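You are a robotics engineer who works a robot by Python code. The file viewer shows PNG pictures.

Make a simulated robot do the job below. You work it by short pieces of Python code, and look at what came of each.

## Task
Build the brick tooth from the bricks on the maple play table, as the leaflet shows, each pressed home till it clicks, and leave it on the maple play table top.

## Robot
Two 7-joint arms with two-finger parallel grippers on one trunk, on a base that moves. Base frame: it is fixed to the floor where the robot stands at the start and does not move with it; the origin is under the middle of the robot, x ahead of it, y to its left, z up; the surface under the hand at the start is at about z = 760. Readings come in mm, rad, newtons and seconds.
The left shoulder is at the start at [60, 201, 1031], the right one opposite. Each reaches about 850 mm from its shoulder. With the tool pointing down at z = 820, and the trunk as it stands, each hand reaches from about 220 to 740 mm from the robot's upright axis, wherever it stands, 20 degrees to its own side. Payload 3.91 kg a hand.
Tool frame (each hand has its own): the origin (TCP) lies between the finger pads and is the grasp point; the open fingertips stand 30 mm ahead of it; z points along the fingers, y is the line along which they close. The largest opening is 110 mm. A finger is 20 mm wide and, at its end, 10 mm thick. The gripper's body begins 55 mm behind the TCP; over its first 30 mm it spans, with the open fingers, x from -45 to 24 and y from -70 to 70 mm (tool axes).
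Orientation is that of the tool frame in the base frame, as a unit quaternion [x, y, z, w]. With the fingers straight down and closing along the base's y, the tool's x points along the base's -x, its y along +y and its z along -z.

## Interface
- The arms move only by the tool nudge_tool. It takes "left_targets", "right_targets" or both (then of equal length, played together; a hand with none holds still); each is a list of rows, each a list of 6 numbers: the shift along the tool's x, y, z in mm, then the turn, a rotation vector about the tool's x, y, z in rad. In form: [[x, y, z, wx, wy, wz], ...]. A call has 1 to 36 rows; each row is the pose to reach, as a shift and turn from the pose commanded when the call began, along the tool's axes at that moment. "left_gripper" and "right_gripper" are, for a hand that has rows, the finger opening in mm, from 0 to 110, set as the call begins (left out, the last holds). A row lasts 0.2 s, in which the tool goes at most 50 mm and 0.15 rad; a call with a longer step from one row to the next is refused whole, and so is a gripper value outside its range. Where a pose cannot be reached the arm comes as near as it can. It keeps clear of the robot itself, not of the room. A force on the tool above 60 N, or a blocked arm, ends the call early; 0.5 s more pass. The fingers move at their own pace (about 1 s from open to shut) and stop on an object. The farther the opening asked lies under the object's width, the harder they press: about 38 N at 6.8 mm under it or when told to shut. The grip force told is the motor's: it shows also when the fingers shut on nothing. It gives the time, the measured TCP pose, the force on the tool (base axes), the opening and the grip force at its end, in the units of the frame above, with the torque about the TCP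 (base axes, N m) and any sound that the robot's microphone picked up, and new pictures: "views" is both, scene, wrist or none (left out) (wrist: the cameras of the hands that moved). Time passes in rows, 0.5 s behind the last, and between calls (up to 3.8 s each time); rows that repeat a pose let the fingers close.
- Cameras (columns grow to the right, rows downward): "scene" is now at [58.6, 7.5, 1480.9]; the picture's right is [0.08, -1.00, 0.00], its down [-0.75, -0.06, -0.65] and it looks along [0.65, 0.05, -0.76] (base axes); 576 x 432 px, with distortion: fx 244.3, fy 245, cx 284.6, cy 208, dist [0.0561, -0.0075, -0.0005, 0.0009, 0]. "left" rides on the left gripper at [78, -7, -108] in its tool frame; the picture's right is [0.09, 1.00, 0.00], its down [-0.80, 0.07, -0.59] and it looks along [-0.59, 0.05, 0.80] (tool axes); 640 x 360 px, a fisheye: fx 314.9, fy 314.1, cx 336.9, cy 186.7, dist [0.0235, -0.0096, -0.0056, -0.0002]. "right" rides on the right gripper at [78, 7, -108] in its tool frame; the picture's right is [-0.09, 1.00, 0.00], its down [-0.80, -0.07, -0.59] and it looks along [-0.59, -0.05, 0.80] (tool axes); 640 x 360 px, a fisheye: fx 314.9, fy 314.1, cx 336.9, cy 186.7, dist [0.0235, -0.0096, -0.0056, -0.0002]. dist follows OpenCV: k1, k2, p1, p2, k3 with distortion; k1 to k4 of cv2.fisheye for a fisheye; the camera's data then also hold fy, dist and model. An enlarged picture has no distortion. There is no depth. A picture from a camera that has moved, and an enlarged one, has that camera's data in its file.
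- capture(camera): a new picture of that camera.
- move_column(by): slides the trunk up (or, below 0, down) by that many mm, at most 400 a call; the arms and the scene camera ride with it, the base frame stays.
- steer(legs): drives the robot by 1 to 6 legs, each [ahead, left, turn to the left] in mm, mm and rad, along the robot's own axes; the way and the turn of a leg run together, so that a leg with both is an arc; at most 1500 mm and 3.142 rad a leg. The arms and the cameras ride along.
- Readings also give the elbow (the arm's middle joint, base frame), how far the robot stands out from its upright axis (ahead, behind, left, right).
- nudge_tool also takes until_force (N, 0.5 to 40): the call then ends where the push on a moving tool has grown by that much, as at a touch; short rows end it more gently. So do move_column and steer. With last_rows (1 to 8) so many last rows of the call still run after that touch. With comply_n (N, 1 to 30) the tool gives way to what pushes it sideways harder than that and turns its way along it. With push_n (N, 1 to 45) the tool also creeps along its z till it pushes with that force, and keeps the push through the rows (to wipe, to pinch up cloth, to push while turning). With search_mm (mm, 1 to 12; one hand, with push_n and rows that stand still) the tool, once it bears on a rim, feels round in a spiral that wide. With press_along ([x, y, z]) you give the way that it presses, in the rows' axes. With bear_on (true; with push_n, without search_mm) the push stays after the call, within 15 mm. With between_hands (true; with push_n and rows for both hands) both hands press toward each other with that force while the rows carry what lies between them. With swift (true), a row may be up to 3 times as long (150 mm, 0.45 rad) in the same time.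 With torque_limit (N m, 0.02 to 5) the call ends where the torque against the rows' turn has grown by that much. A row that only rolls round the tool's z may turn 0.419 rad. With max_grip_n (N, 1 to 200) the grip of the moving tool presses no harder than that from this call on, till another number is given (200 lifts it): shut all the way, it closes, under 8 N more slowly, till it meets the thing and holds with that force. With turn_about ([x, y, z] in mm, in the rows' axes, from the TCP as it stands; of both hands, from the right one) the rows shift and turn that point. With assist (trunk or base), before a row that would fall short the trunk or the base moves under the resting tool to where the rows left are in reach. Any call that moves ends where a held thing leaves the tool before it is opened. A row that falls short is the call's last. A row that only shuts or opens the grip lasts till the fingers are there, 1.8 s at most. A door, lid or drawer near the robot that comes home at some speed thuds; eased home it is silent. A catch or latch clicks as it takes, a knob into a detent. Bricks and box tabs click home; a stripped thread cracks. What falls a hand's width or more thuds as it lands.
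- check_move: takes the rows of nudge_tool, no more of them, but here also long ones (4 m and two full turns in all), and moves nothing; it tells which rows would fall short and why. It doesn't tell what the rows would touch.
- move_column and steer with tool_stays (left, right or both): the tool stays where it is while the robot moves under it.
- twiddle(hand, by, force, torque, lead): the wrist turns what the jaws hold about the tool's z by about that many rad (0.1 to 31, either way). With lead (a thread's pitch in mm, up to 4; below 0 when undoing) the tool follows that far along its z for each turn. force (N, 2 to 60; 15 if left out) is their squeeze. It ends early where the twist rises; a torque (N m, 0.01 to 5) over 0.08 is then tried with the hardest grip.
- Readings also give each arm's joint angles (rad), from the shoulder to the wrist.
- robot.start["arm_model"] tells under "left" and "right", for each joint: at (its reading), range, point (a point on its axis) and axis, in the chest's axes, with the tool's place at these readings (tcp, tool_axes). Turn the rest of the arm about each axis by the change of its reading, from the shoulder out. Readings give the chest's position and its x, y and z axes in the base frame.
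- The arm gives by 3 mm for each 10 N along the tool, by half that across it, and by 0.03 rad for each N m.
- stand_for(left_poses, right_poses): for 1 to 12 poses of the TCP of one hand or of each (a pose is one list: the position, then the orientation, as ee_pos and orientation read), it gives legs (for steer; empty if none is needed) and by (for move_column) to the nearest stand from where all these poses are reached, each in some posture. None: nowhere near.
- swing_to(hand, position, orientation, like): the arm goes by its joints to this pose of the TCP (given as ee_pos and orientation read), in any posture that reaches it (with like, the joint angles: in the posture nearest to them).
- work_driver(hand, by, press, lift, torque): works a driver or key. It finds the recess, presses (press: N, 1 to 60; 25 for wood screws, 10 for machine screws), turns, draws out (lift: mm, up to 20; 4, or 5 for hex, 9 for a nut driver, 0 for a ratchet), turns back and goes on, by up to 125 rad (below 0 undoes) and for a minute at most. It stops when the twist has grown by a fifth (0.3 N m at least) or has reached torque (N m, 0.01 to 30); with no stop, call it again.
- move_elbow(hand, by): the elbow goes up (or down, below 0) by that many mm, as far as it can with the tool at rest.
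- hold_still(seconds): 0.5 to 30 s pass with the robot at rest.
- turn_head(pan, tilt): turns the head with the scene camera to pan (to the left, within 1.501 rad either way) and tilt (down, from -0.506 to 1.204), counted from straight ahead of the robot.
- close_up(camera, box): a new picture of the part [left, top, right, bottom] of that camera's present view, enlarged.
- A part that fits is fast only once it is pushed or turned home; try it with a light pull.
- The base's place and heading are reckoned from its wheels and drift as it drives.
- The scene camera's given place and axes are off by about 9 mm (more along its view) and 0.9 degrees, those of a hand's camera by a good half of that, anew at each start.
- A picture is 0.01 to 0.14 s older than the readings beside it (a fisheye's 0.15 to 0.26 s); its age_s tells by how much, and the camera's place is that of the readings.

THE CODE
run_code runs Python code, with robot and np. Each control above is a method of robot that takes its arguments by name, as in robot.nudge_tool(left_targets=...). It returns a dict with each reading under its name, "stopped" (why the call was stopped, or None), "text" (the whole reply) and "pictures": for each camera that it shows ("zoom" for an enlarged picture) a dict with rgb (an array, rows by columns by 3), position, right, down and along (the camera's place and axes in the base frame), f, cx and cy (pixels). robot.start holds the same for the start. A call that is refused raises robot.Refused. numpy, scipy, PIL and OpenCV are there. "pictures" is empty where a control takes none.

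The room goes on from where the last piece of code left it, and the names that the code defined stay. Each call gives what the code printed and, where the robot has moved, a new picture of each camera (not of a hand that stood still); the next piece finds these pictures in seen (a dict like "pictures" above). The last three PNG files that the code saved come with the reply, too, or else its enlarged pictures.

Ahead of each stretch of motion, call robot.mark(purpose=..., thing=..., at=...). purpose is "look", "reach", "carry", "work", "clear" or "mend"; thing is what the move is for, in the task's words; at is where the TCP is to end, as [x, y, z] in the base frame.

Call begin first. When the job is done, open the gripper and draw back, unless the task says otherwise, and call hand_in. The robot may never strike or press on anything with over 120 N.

Request:
begin()

```text
The code runs in /workdir/runs/start0.
time_s: 0.0
left_ee_pos: [484.6, 305.3, 1078.0]
left_orientation: [0.001, 1.0, 0.0, 0.001]
left_force: [-0.1, 0.1, -0.1]
left_wrist_torque: [0.01, 0.01, 0.0]
left_gripper_width: 109.9
left_gripper_force: 0.0
left_joint angles: [0.016, 0.344, -0.009, 1.372, -0.351, 1.426, 0.026]
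left_elbow: [172.0, 309.4, 1332.1]
right_ee_pos: [432.4, -109.4, 1091.1]
right_orientation: [0.001, 1.0, 0.001, 0.001]
right_force: [-1.6, -0.1, 0.3]
right_wrist_torque: [0.02, -0.03, -0.01]
right_gripper_width: 110.1
right_gripper_force: 0.1
right_joint angles: [0.012, 0.401, 0.623, 1.55, -0.52, 1.487, 0.7]
right_elbow: [192.6, -310.9, 1324.5]
trunk travel left (down, up): [-475.0, 115.0]
robot x, y, heading: [-0.8, 1.4, -0.0]
stands out: [530.0, 287.0, 375.0, 388.0]
chest position: [2.2, -0.2, 1030.3]
chest axes: [[1.0, 0.0, -0.0018], [0.0, 1.0, -0.0003], [0.0018, 0.0003, 1.0]]
head pan, tilt: [0.082, 0.857]
at 0 s; pictures: scene, right, left
```

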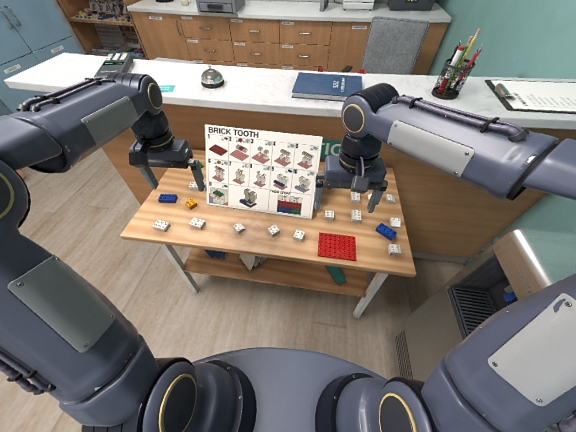

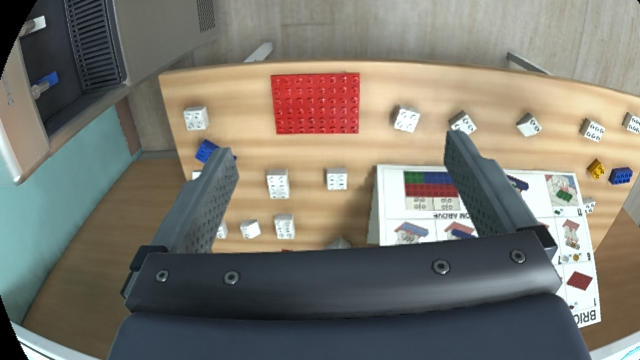

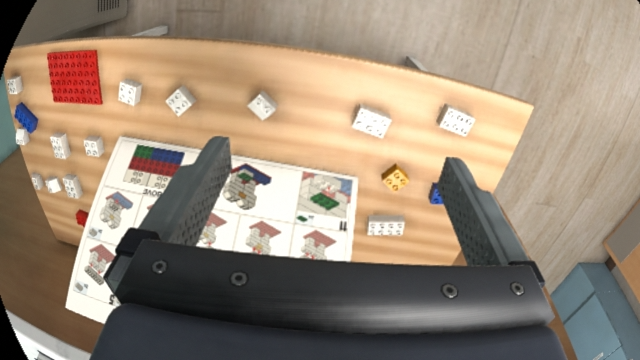

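```python
import numpy as np, cv2
from PIL import Image
print(robot.start.keys())
for k,v in robot.start['pictures'].items():
    print(k,{a:(b if a!='rgb' else b.shape) for a,b in v.items()})
r=robot.close_up(camera='scene',box=[198,118,330,222])
print(r['text'])
print({a:(b if a!='rgb' else b.shape) for a,b in r['pictures']['zoom'].items()})
```

```text
dict_keys(['stopped', 'text', 'time_s', 'left_ee_pos', 'left_orientation', 'left_force', 'left_wrist_torque', 'left_gripper_width', 'left_gripper_force', 'left_joint angles', 'left_elbow', 'right_ee_pos', 'right_orientation', 'right_force', 'right_wrist_torque', 'right_gripper_width', 'right_gripper_force', 'right_joint angles', 'right_elbow', 'trunk travel left (down, up)', 'robot x, y, heading', 'stands out', 'chest position', 'chest axes', 'head pan, tilt', 'pictures', 'arm_model'])
scene {'position': array([  58.6,    7.5, 1480.9]), 'right': array([ 8.180e-02, -9.967e-01,  2.000e-04]), 'down': array([-0.7549, -0.062 , -0.6529]), 'along': array([ 0.6507,  0.0533, -0.7574]), 'f': 244.3, 'cx': 284.6, 'cy': 208.0, 'fy': 245.0, 'dist': array([ 0.0561, -0.0075, -0.0005,  0.0009,  0.    ]), 'model': 'radial', 'age_s': 0.071, 'rgb': (432, 576, 3)}
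right {'position': array([ 354.2, -101.5, 1198.1]), 'right': array([9.010e-02, 9.959e-01, 6.000e-04]), 'down': array([ 0.8011, -0.0728,  0.5941]), 'along': array([ 0.5917, -0.0531, -0.8044]), 'f': 314.9, 'cx': 336.9, 'cy': 186.7, 'fy': 314.1, 'dist': array([ 0.0235, -0.0096, -0.0056, -0.0002]), 'model': 'fisheye', 'age_s': 0.227, 'rgb': (360, 640, 3)}
left {'position': array([ 407. ,  299.3, 1187.9]), 'right': array([-8.790e-02,  9.961e-01, -5.000e-04]), 'down': array([0.801 , 0.0709, 0.5944]), 'along': array([ 0.5922,  0.0517, -0.8041]), 'f': 314.9, 'cx': 336.9, 'cy': 186.7, 'fy': 314.1, 'dist': array([ 0.0235, -0.0096, -0.0056, -0.0002]), 'model': 'fisheye', 'age_s': 0.225, 'rgb': (360, 640, 3)}
4.23 times; it has an f, cx and cy of its own
{'position': array([  58.6,    7.5, 1480.9]), 'right': array([ 8.180e-02, -9.967e-01,  2.000e-04]), 'down': array([-0.7549, -0.062 , -0.6529]), 'along': array([ 0.6507,  0.0533, -0.7574]), 'f': 1032.4, 'cx': 374.1, 'cy': 376.1, 'age_s': 0.071, 'rgb': (435, 576, 3)}
at 0 s; pictures: 002_zoom.png
```

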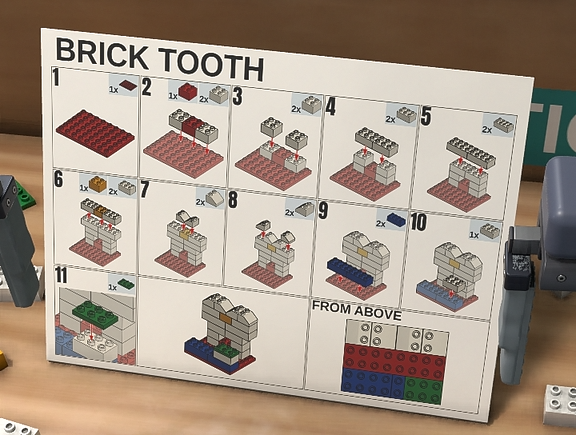

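```python
def zoom(cam,box,name=None,up=1):
    r=robot.close_up(camera=cam,box=box)
    p=r['pictures']['zoom']
    if name:
        im=Image.fromarray(p['rgb'])
        if up!=1: im=im.resize((int(im.width*up),int(im.height*up)),Image.LANCZOS)
        im.save(name)
    return p
a=zoom('scene',[204,130,268,178],'a.png',2)
b=zoom('scene',[258,135,322,183],'b.png',2)
c=zoom('scene',[204,160,276,214],'c.png',2)
print(a['f'],a['rgb'].shape)
```

```text
2211.5 (435, 576, 3)
at 0 s; pictures: a.png, b.png, c.png
```

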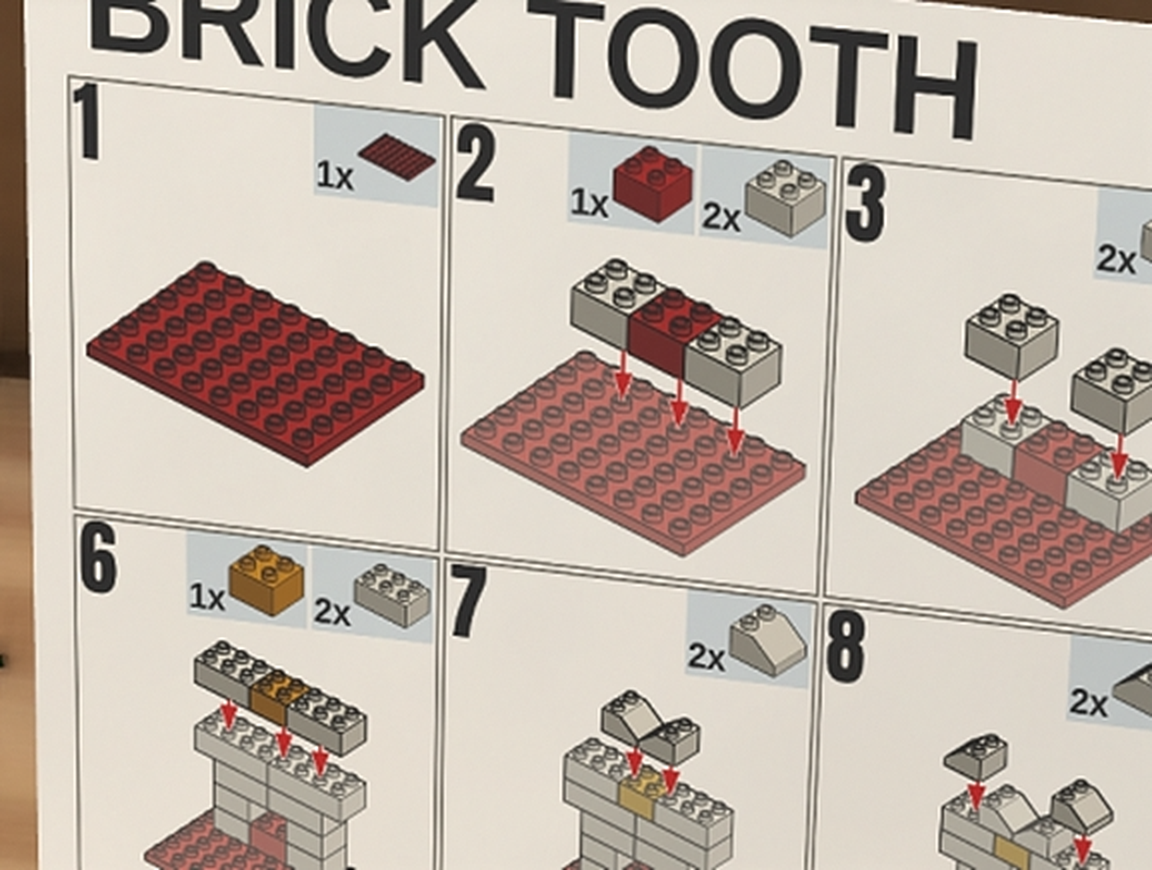

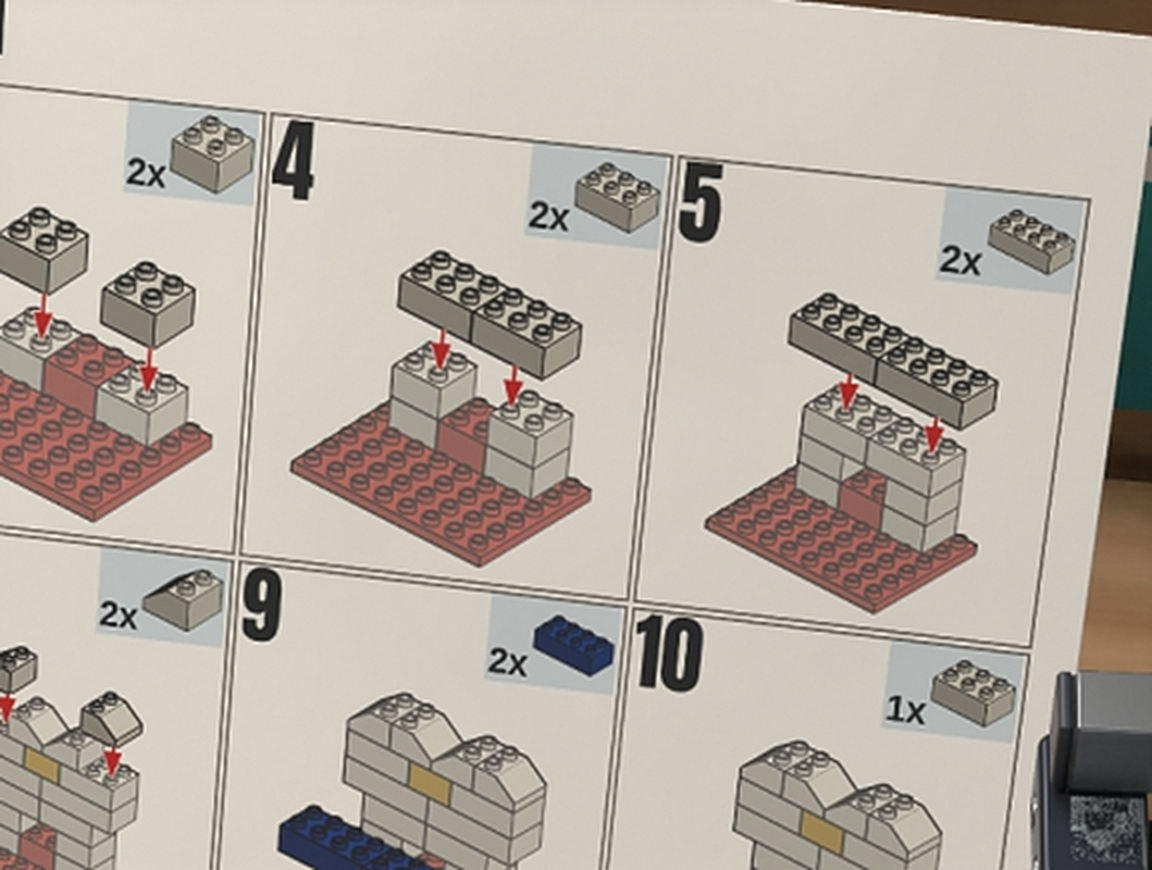

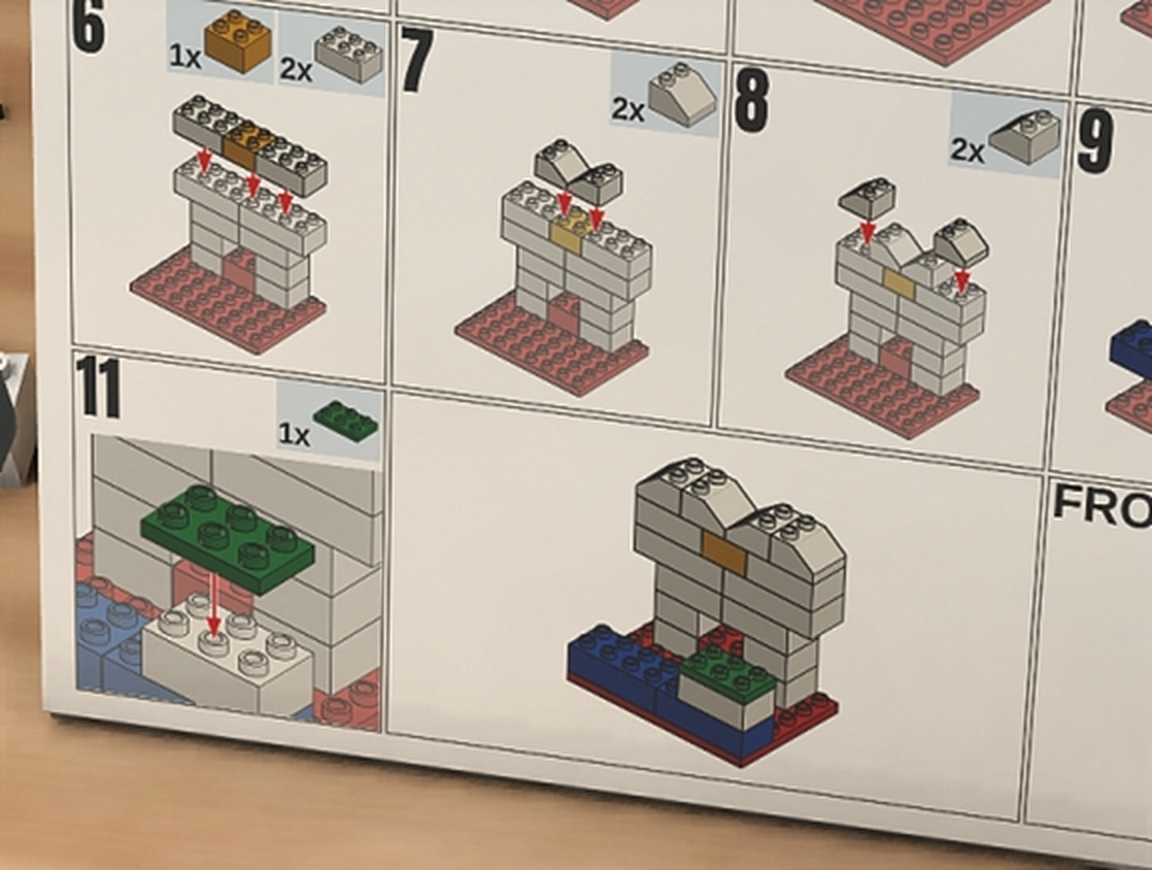

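```python
a=zoom('scene',[256,166,324,220],'a.png',2)
b=zoom('scene',[120,170,230,250],'b.png',2)
c=zoom('scene',[305,175,420,270],'c.png',2)
```

```text
at 0 s; pictures: a.png, b.png, c.png
```

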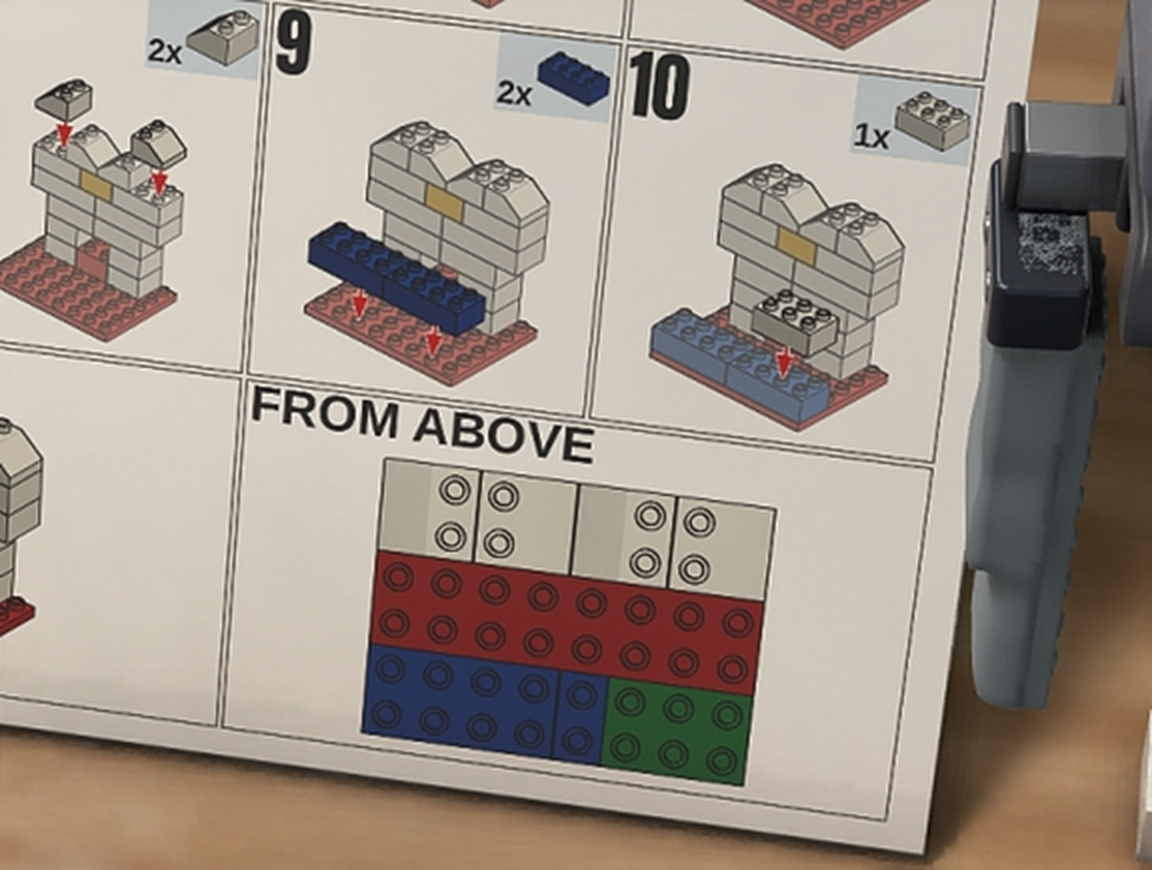

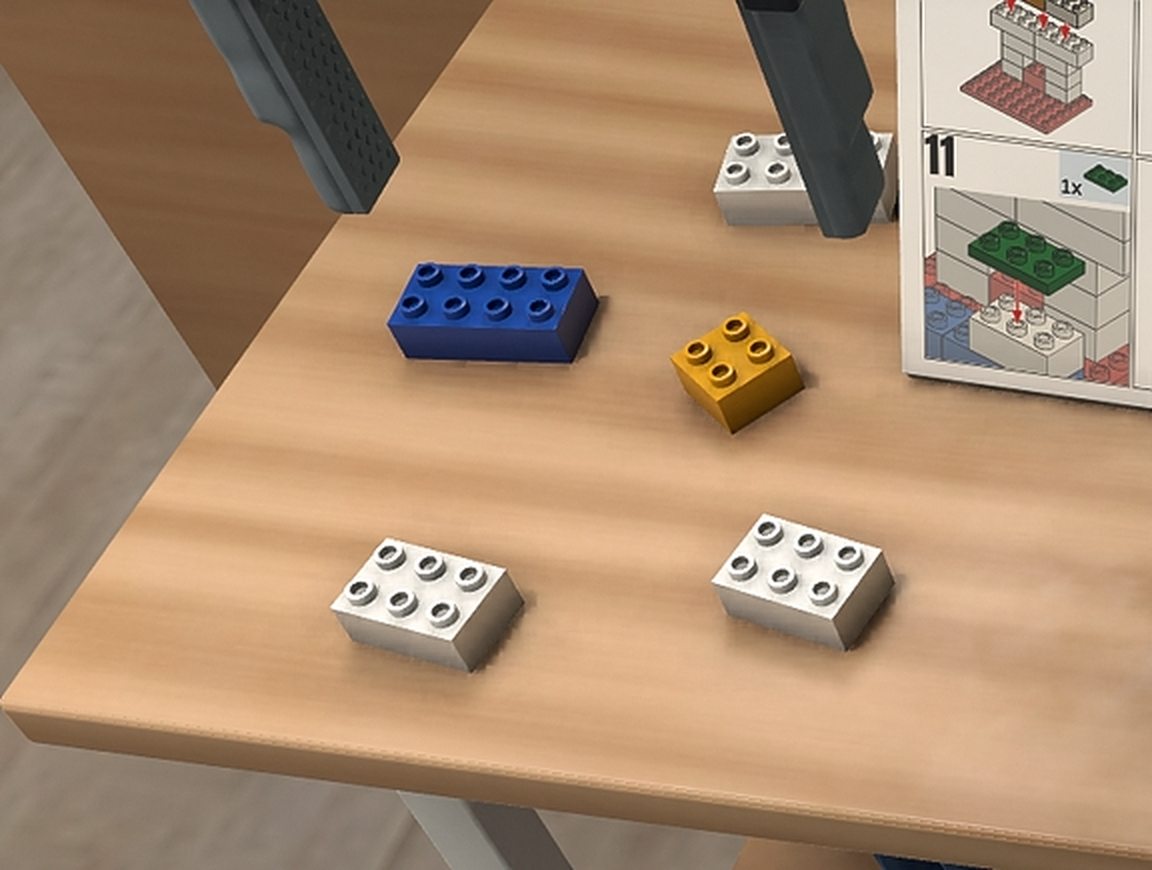

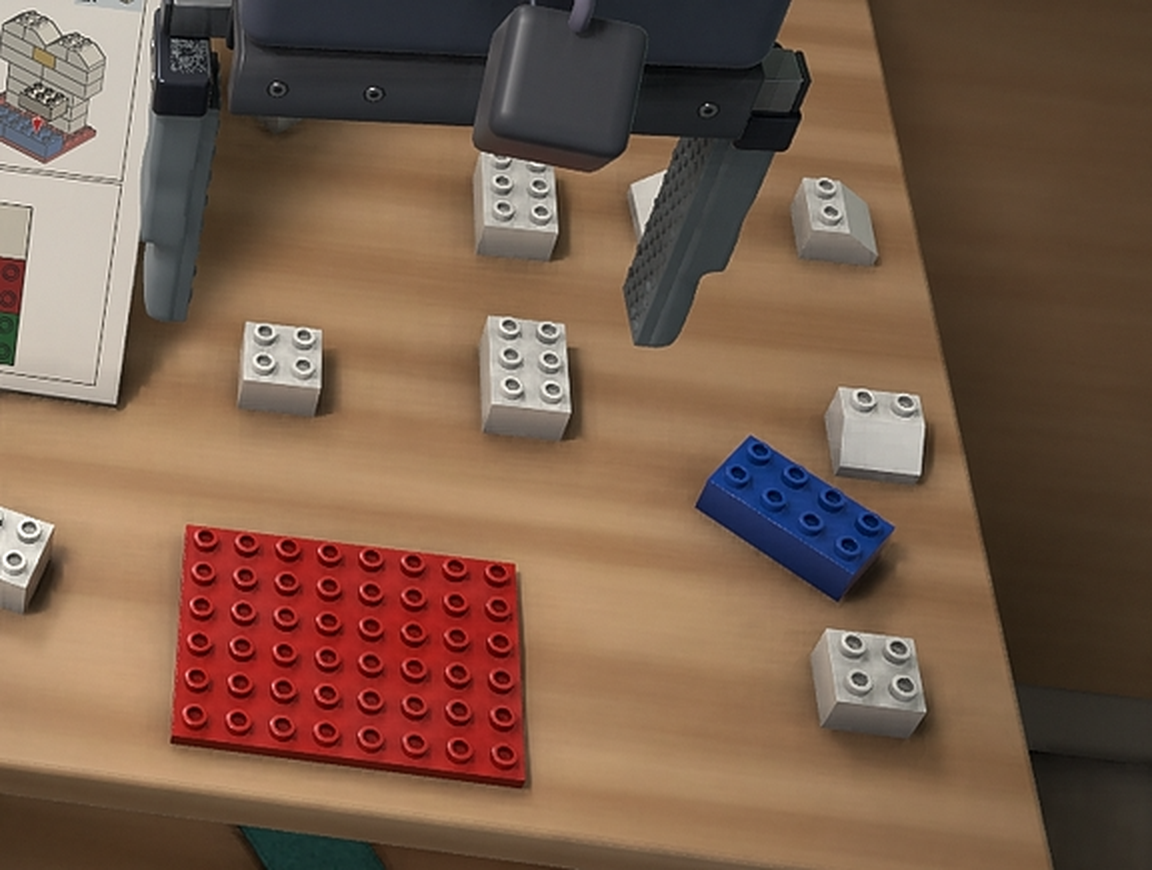

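```python
a=zoom('scene',[220,200,330,280],'a.png',2)
b=zoom('scene',[150,140,230,200],'b.png',2)
c=zoom('scene',[310,140,420,220],'c.png',2)
```

```text
at 0 s; pictures: a.png, b.png, c.png
```

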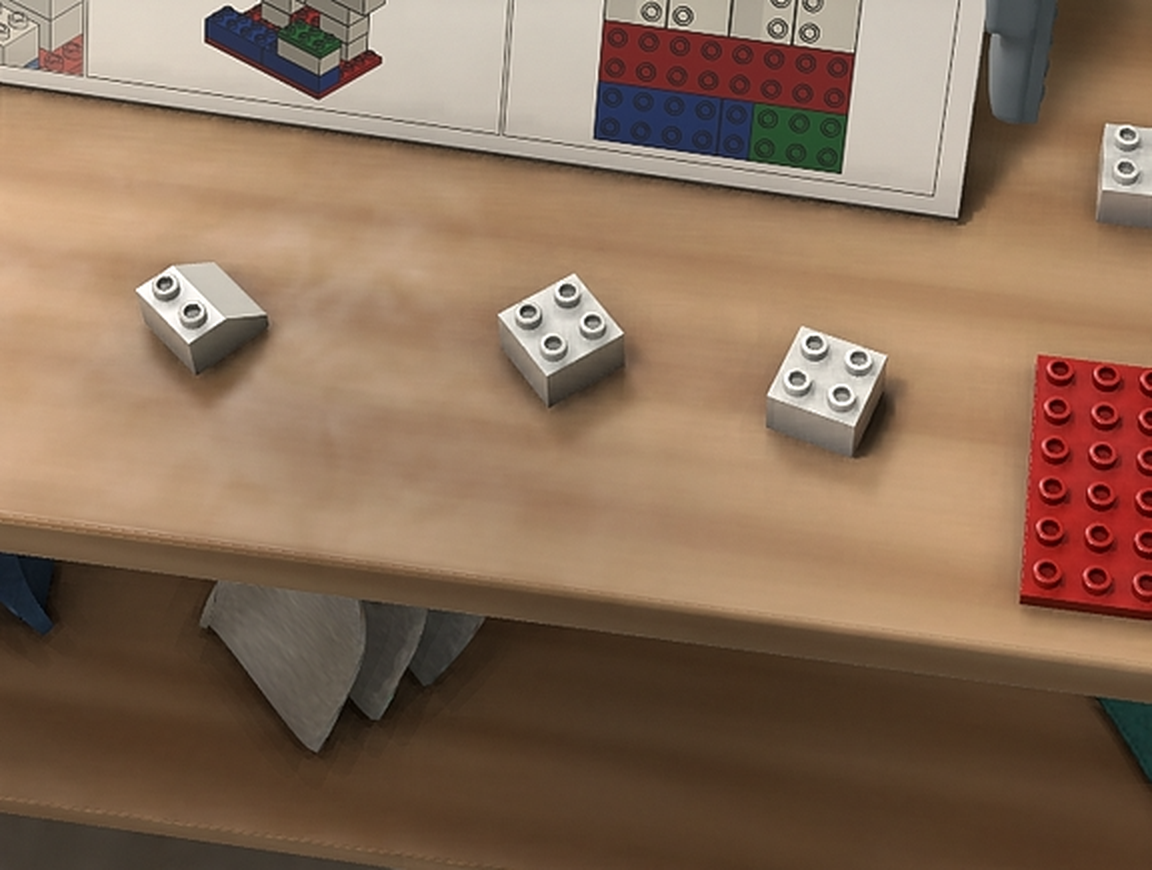

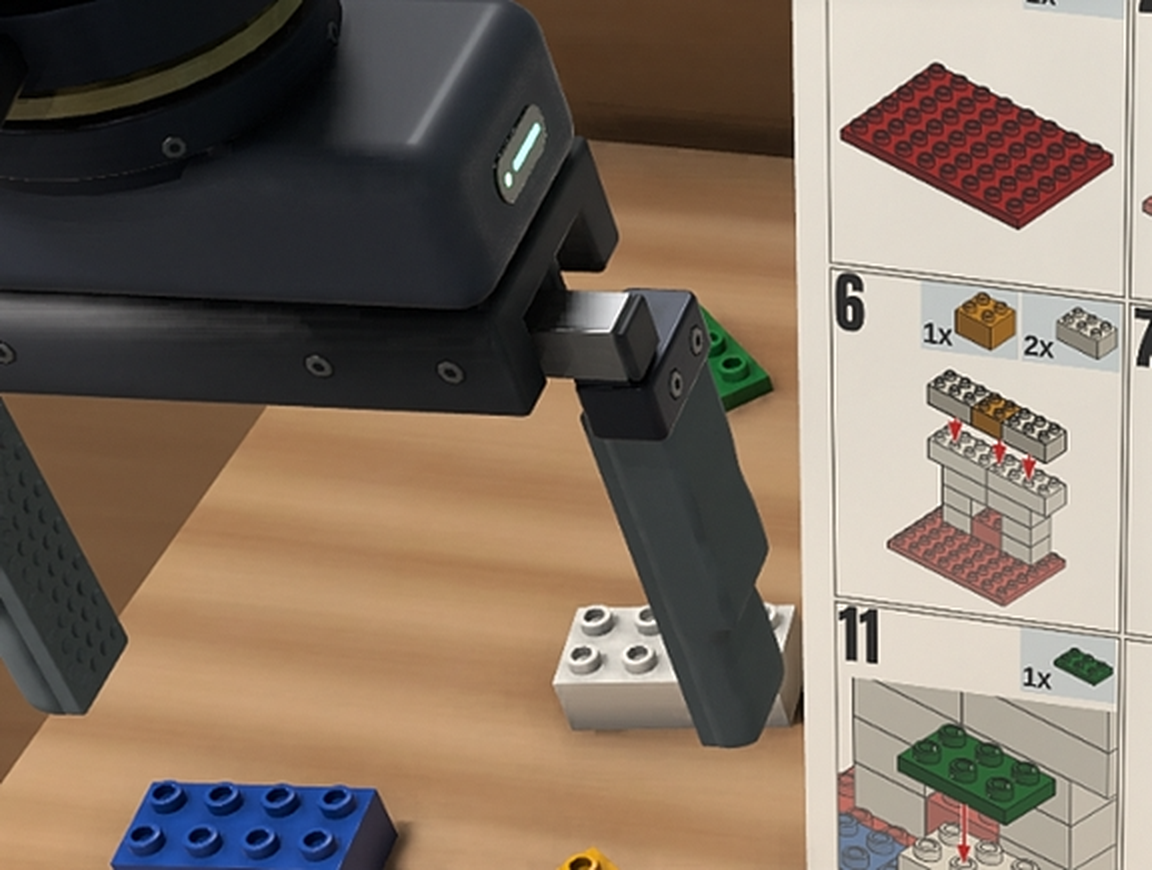

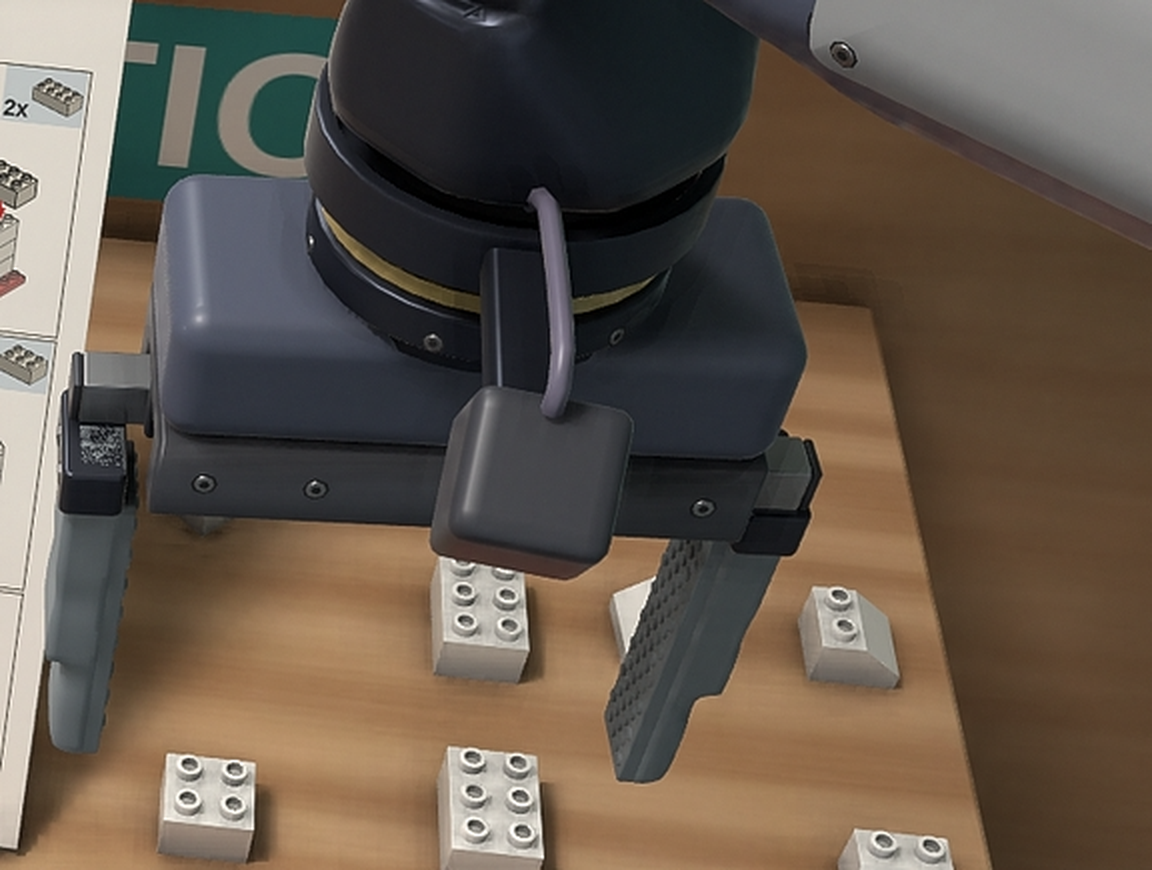

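```python
a=zoom('right',[170,130,390,270],'a.png',2)
b=zoom('left',[330,80,540,270],'b.png',2)
c=zoom('left',[0,40,200,260],'c.png',2)
```

```text
at 0 s; pictures: a.png, b.png, c.png
```

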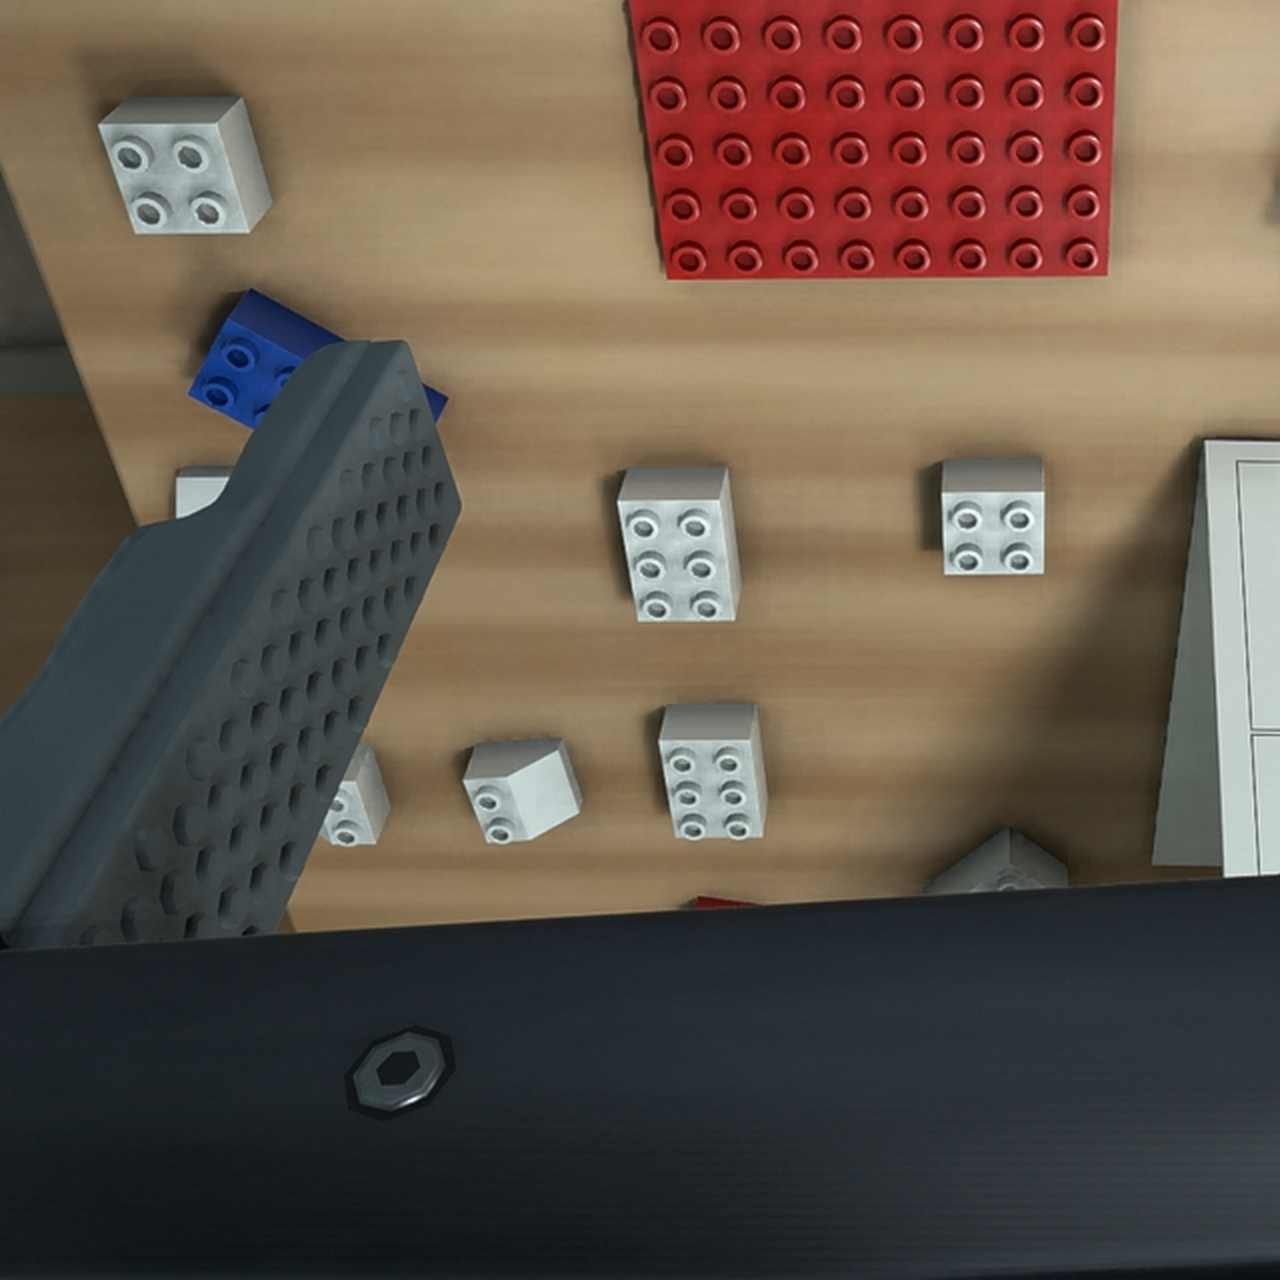

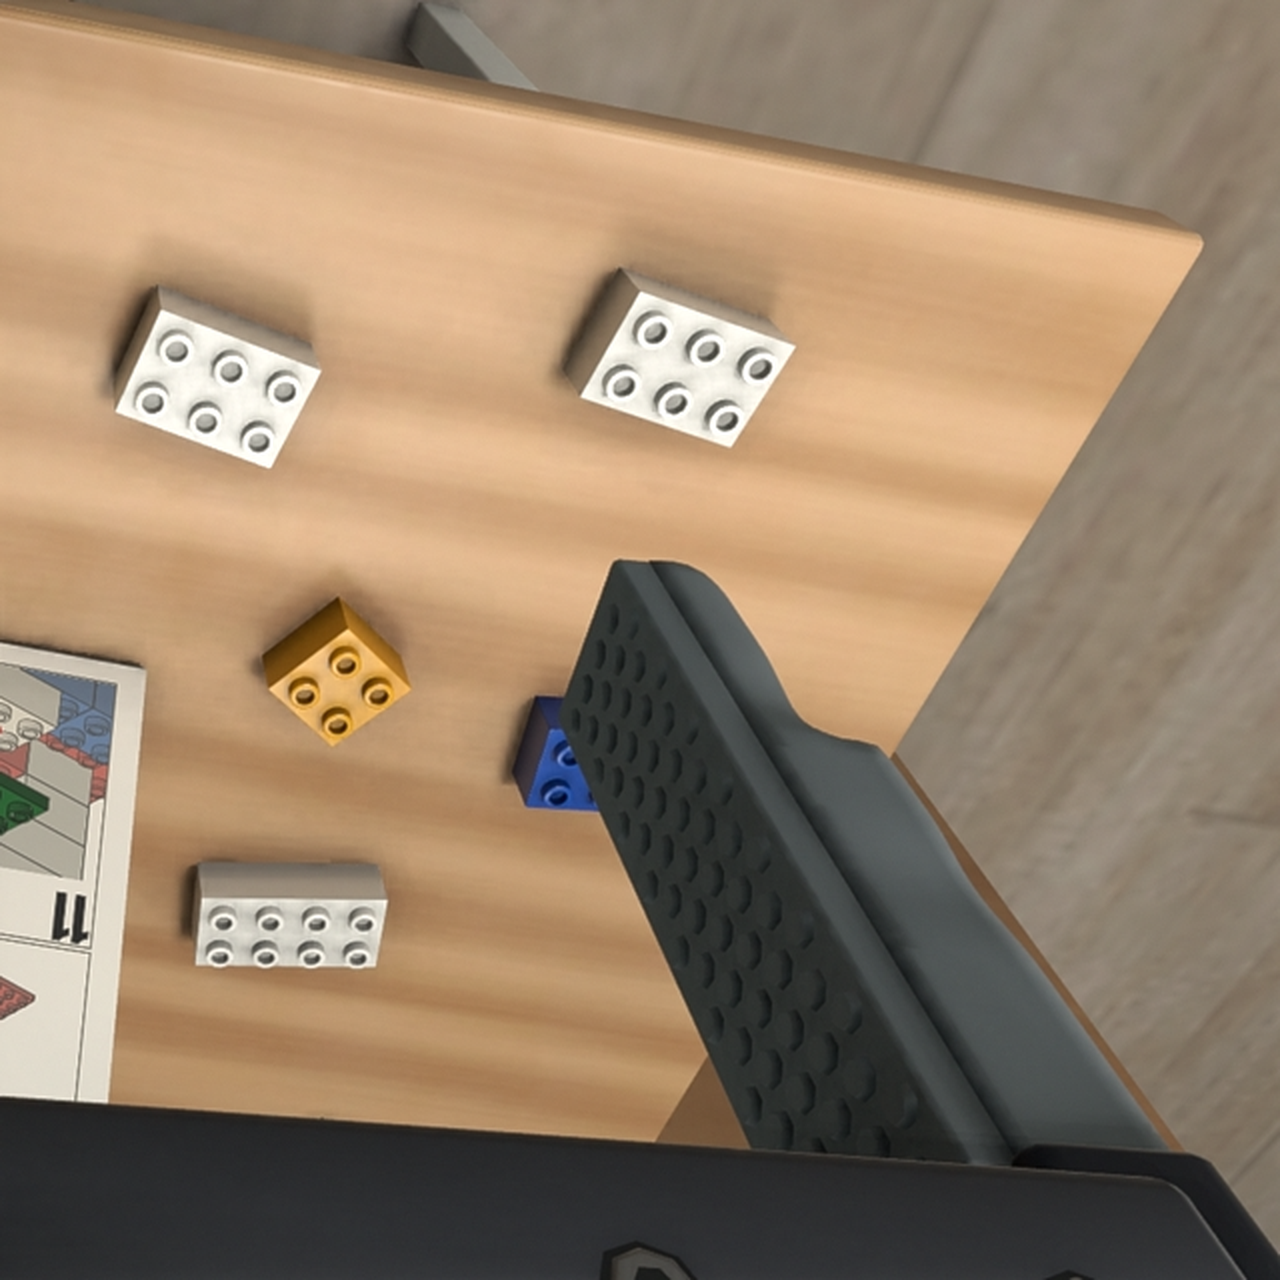

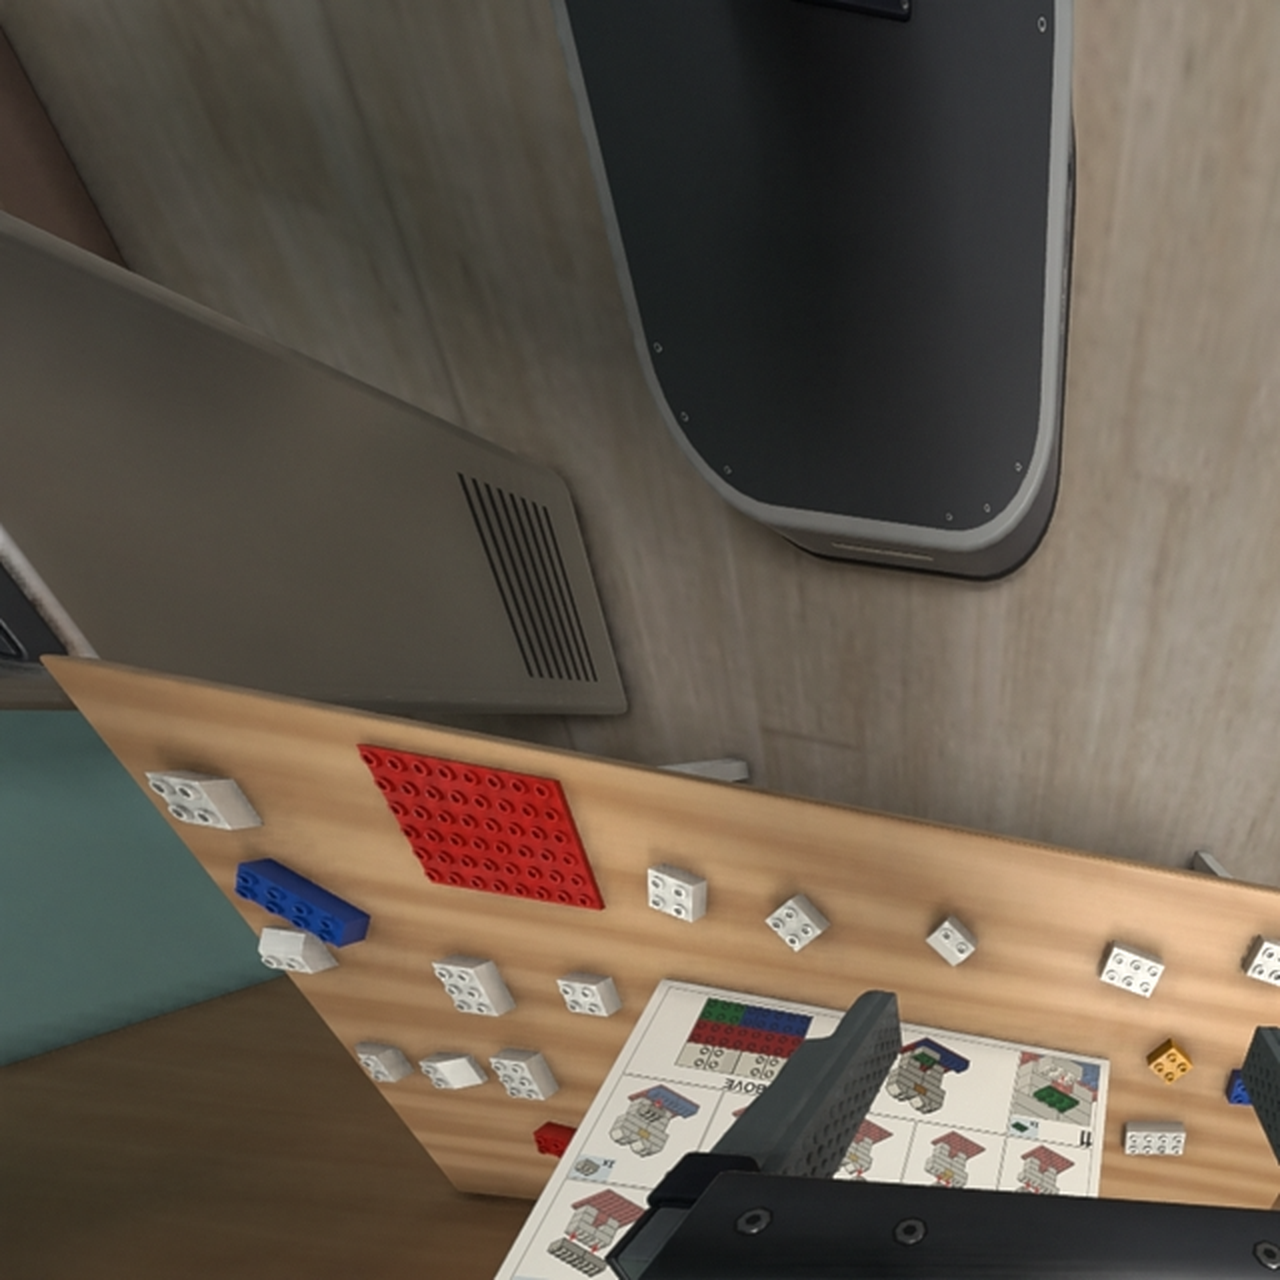

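```python
from scipy.spatial.transform import Rotation as Rot
def camR(p): return np.array([p['right'],p['down'],p['along']])
def proj(p,P):
    P=np.asarray(P,float); sh=P.shape[:-1]
    X=(P.reshape(-1,3)-p['position'])@camR(p).T
    m=p.get('model'); fy=p.get('fy',p['f'])
    if m=='fisheye':
        r=np.hypot(X[:,0],X[:,1]); th=np.arctan2(r,X[:,2]); k=p['dist']
        td=th*(1+k[0]*th**2+k[1]*th**4+k[2]*th**6+k[3]*th**8)
        s=td/np.maximum(r,1e-9); x=X[:,0]*s; y=X[:,1]*s
    else:
        x=X[:,0]/X[:,2]; y=X[:,1]/X[:,2]
        if m=='radial':
            k1,k2,p1,p2,k3=p['dist']; r2=x*x+y*y; d=1+k1*r2+k2*r2**2+k3*r2**3
            x,y=x*d+2*p1*x*y+p2*(r2+2*x*x), y*d+p1*(r2+2*y*y)+2*p2*x*y
    return np.stack([p['f']*x+p['cx'],fy*y+p['cy']],-1).reshape(sh+(2,))
def ray(p,uv):
    uv=np.asarray(uv,float).reshape(-1,1,2); m=p.get('model'); fy=p.get('fy',p['f'])
    K=np.array([[p['f'],0,p['cx']],[0,fy,p['cy']],[0,0,1]])
    if m=='fisheye': xy=cv2.fisheye.undistortPoints(uv,K,np.array(p['dist'])).reshape(-1,2)
    elif m=='radial': xy=cv2.undistortPoints(uv,K,np.array(p['dist'])).reshape(-1,2)
    else: xy=(uv.reshape(-1,2)-[p['cx'],p['cy']])/[p['f'],fy]
    d=np.c_[xy,np.ones(len(xy))]@camR(p)
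    return d/np.linalg.norm(d,axis=1,keepdims=True)
def back(p,uv,z):
    d=ray(p,uv); t=(z-p['position'][2])/d[:,2]
    return p['position']+d*t[:,None]
def ortho(p,xr,yr,z,s=1.0):
    # top view: up=+x, left=+y
    xs=np.arange(xr[1],xr[0],-1/s); ys=np.arange(yr[1],yr[0],-1/s)
    X,Y=np.meshgrid(xs,ys,indexing='ij')
    uv=proj(p,np.stack([X,Y,np.full_like(X,z)],-1)).astype(np.float32)
    return cv2.remap(p['rgb'],uv[...,0],uv[...,1],cv2.INTER_CUBIC)
S0=robot.start['pictures']
pz=zoom('scene',[310,222,364,266]); Image.fromarray(pz['rgb']).save('a.png')
pr=zoom('right',[262,62,370,145]); Image.fromarray(pr['rgb']).save('b.png')
pl=zoom('left',[40,42,112,112]); Image.fromarray(pl['rgb']).save('c.png')
for q in (pz,pr,pl): print({a:(b if a!='rgb' else b.shape) for a,b in q.items()})
print(back(S0['scene'],[[120,237],[415,276],[394,165],[207,205],[311,218],[337,246]],760))
print(robot.start['arm_model'])
```

```text
{'position': array([  58.6,    7.5, 1480.9]), 'right': array([ 8.180e-02, -9.967e-01,  2.000e-04]), 'down': array([-0.7549, -0.062 , -0.6529]), 'along': array([ 0.6507,  0.0533, -0.7574]), 'f': 2432.1, 'cx': -230.7, 'cy': -138.3, 'age_s': 0.071, 'rgb': (435, 576, 3)}
{'position': array([ 354.2, -101.5, 1198.1]), 'right': array([9.010e-02, 9.959e-01, 6.000e-04]), 'down': array([ 0.8011, -0.0728,  0.5941]), 'along': array([ 0.5917, -0.0531, -0.8044]), 'f': 1749.1, 'cx': 446.0, 'cy': 809.0, 'age_s': 0.227, 'rgb': (640, 640, 3)}
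{'position': array([ 407. ,  299.3, 1187.9]), 'right': array([-8.790e-02,  9.961e-01, -5.000e-04]), 'down': array([0.801 , 0.0709, 0.5944]), 'along': array([ 0.5922,  0.0517, -0.8041]), 'f': 966.6, 'cx': 1487.1, 'cy': 824.2, 'age_s': 0.225, 'rgb': (640, 640, 3)}
[[ 499.12432467  616.01488751  760.        ]
 [ 434.64379111 -366.54110401  760.        ]
 [ 973.32698491 -413.52036659  760.        ]
 [ 668.37289789  362.55954664  760.        ]
 [ 636.73134027  -44.75303773  760.        ]
 [ 521.87755925 -134.56493633  760.        ]]
{'left': {'at': [0.01658, 0.34366, -0.0096, 1.37165, -0.35046, 1.42524, 0.02548], 'range': [[-2.25147, 2.25147], [-1.46608, 2.05949], [-2.56563, 2.56563], [0.03491, 2.6529], [-2.86234, 2.86234], [-2.00713, 2.00713], [-3.00197, 3.00197]], 'point': [[58.4, 145.9, -150.8], [58.1, 201.1, 0.4], [92.1, 234.3, 90.0], [171.4, 311.9, 298.9], [270.2, 309.4, 284.7], [480.1, 304.0, 254.6], [480.3, 304.0, 184.6]], 'axis': [[-0.0017, 0.3426, 0.9395], [-0.0159, 0.9394, -0.3426], [-0.3352, -0.3278, -0.8833], [-0.0249, 0.9403, -0.3395], [-0.9895, 0.0252, 0.1422], [0.0255, 0.9997, 0.0004], [-0.0028, -0.0003, 1.0]], 'slides': [False, False, False, False, False, False, False], 'tcp': [480.7, 304.1, 49.6], 'tool_axes': [[-1.0, 0.0, -0.0028], [0.0, 1.0, 0.0003], [0.0028, 0.0003, -1.0]]}, 'right': {'at': [0.01222, 0.40073, 0.62361, 1.54915, -0.51958, 1.48772, 0.70023], 'range': [[-2.25147, 2.25147], [-1.46608, 2.05949], [-2.56563, 2.56563], [0.03491, 2.6529], [-2.86234, 2.86234], [-2.00713, 2.00713], [-3.00197, 3.00197]], 'point': [[58.4, -146.5, -150.9], [58.1, -201.7, 0.3], [97.5, -234.2, 87.9], [189.4, -310.0, 292.3], [265.6, -246.0, 284.3], [427.4, -109.9, 267.3], [427.7, -109.8, 197.3]], 'axis': [[0.0017, 0.3432, -0.9393], [0.0115, 0.9392, 0.3432], [0.3884, -0.3205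, 0.864], [-0.5287, 0.6904, 0.4938], [0.763, 0.6415, -0.08], [-0.6436, 0.7653, -0.0014], [0.0031, 0.0009, -1.0]], 'slides': [False, False, False, False, False, False, False], 'tcp': [428.1, -109.7, 62.3], 'tool_axes': [[-1.0, 0.001, -0.0031], [0.001, 1.0, 0.0009], [0.0031, 0.0009, -1.0]]}}
at 0 s; pictures: a.png, b.png, c.png
```

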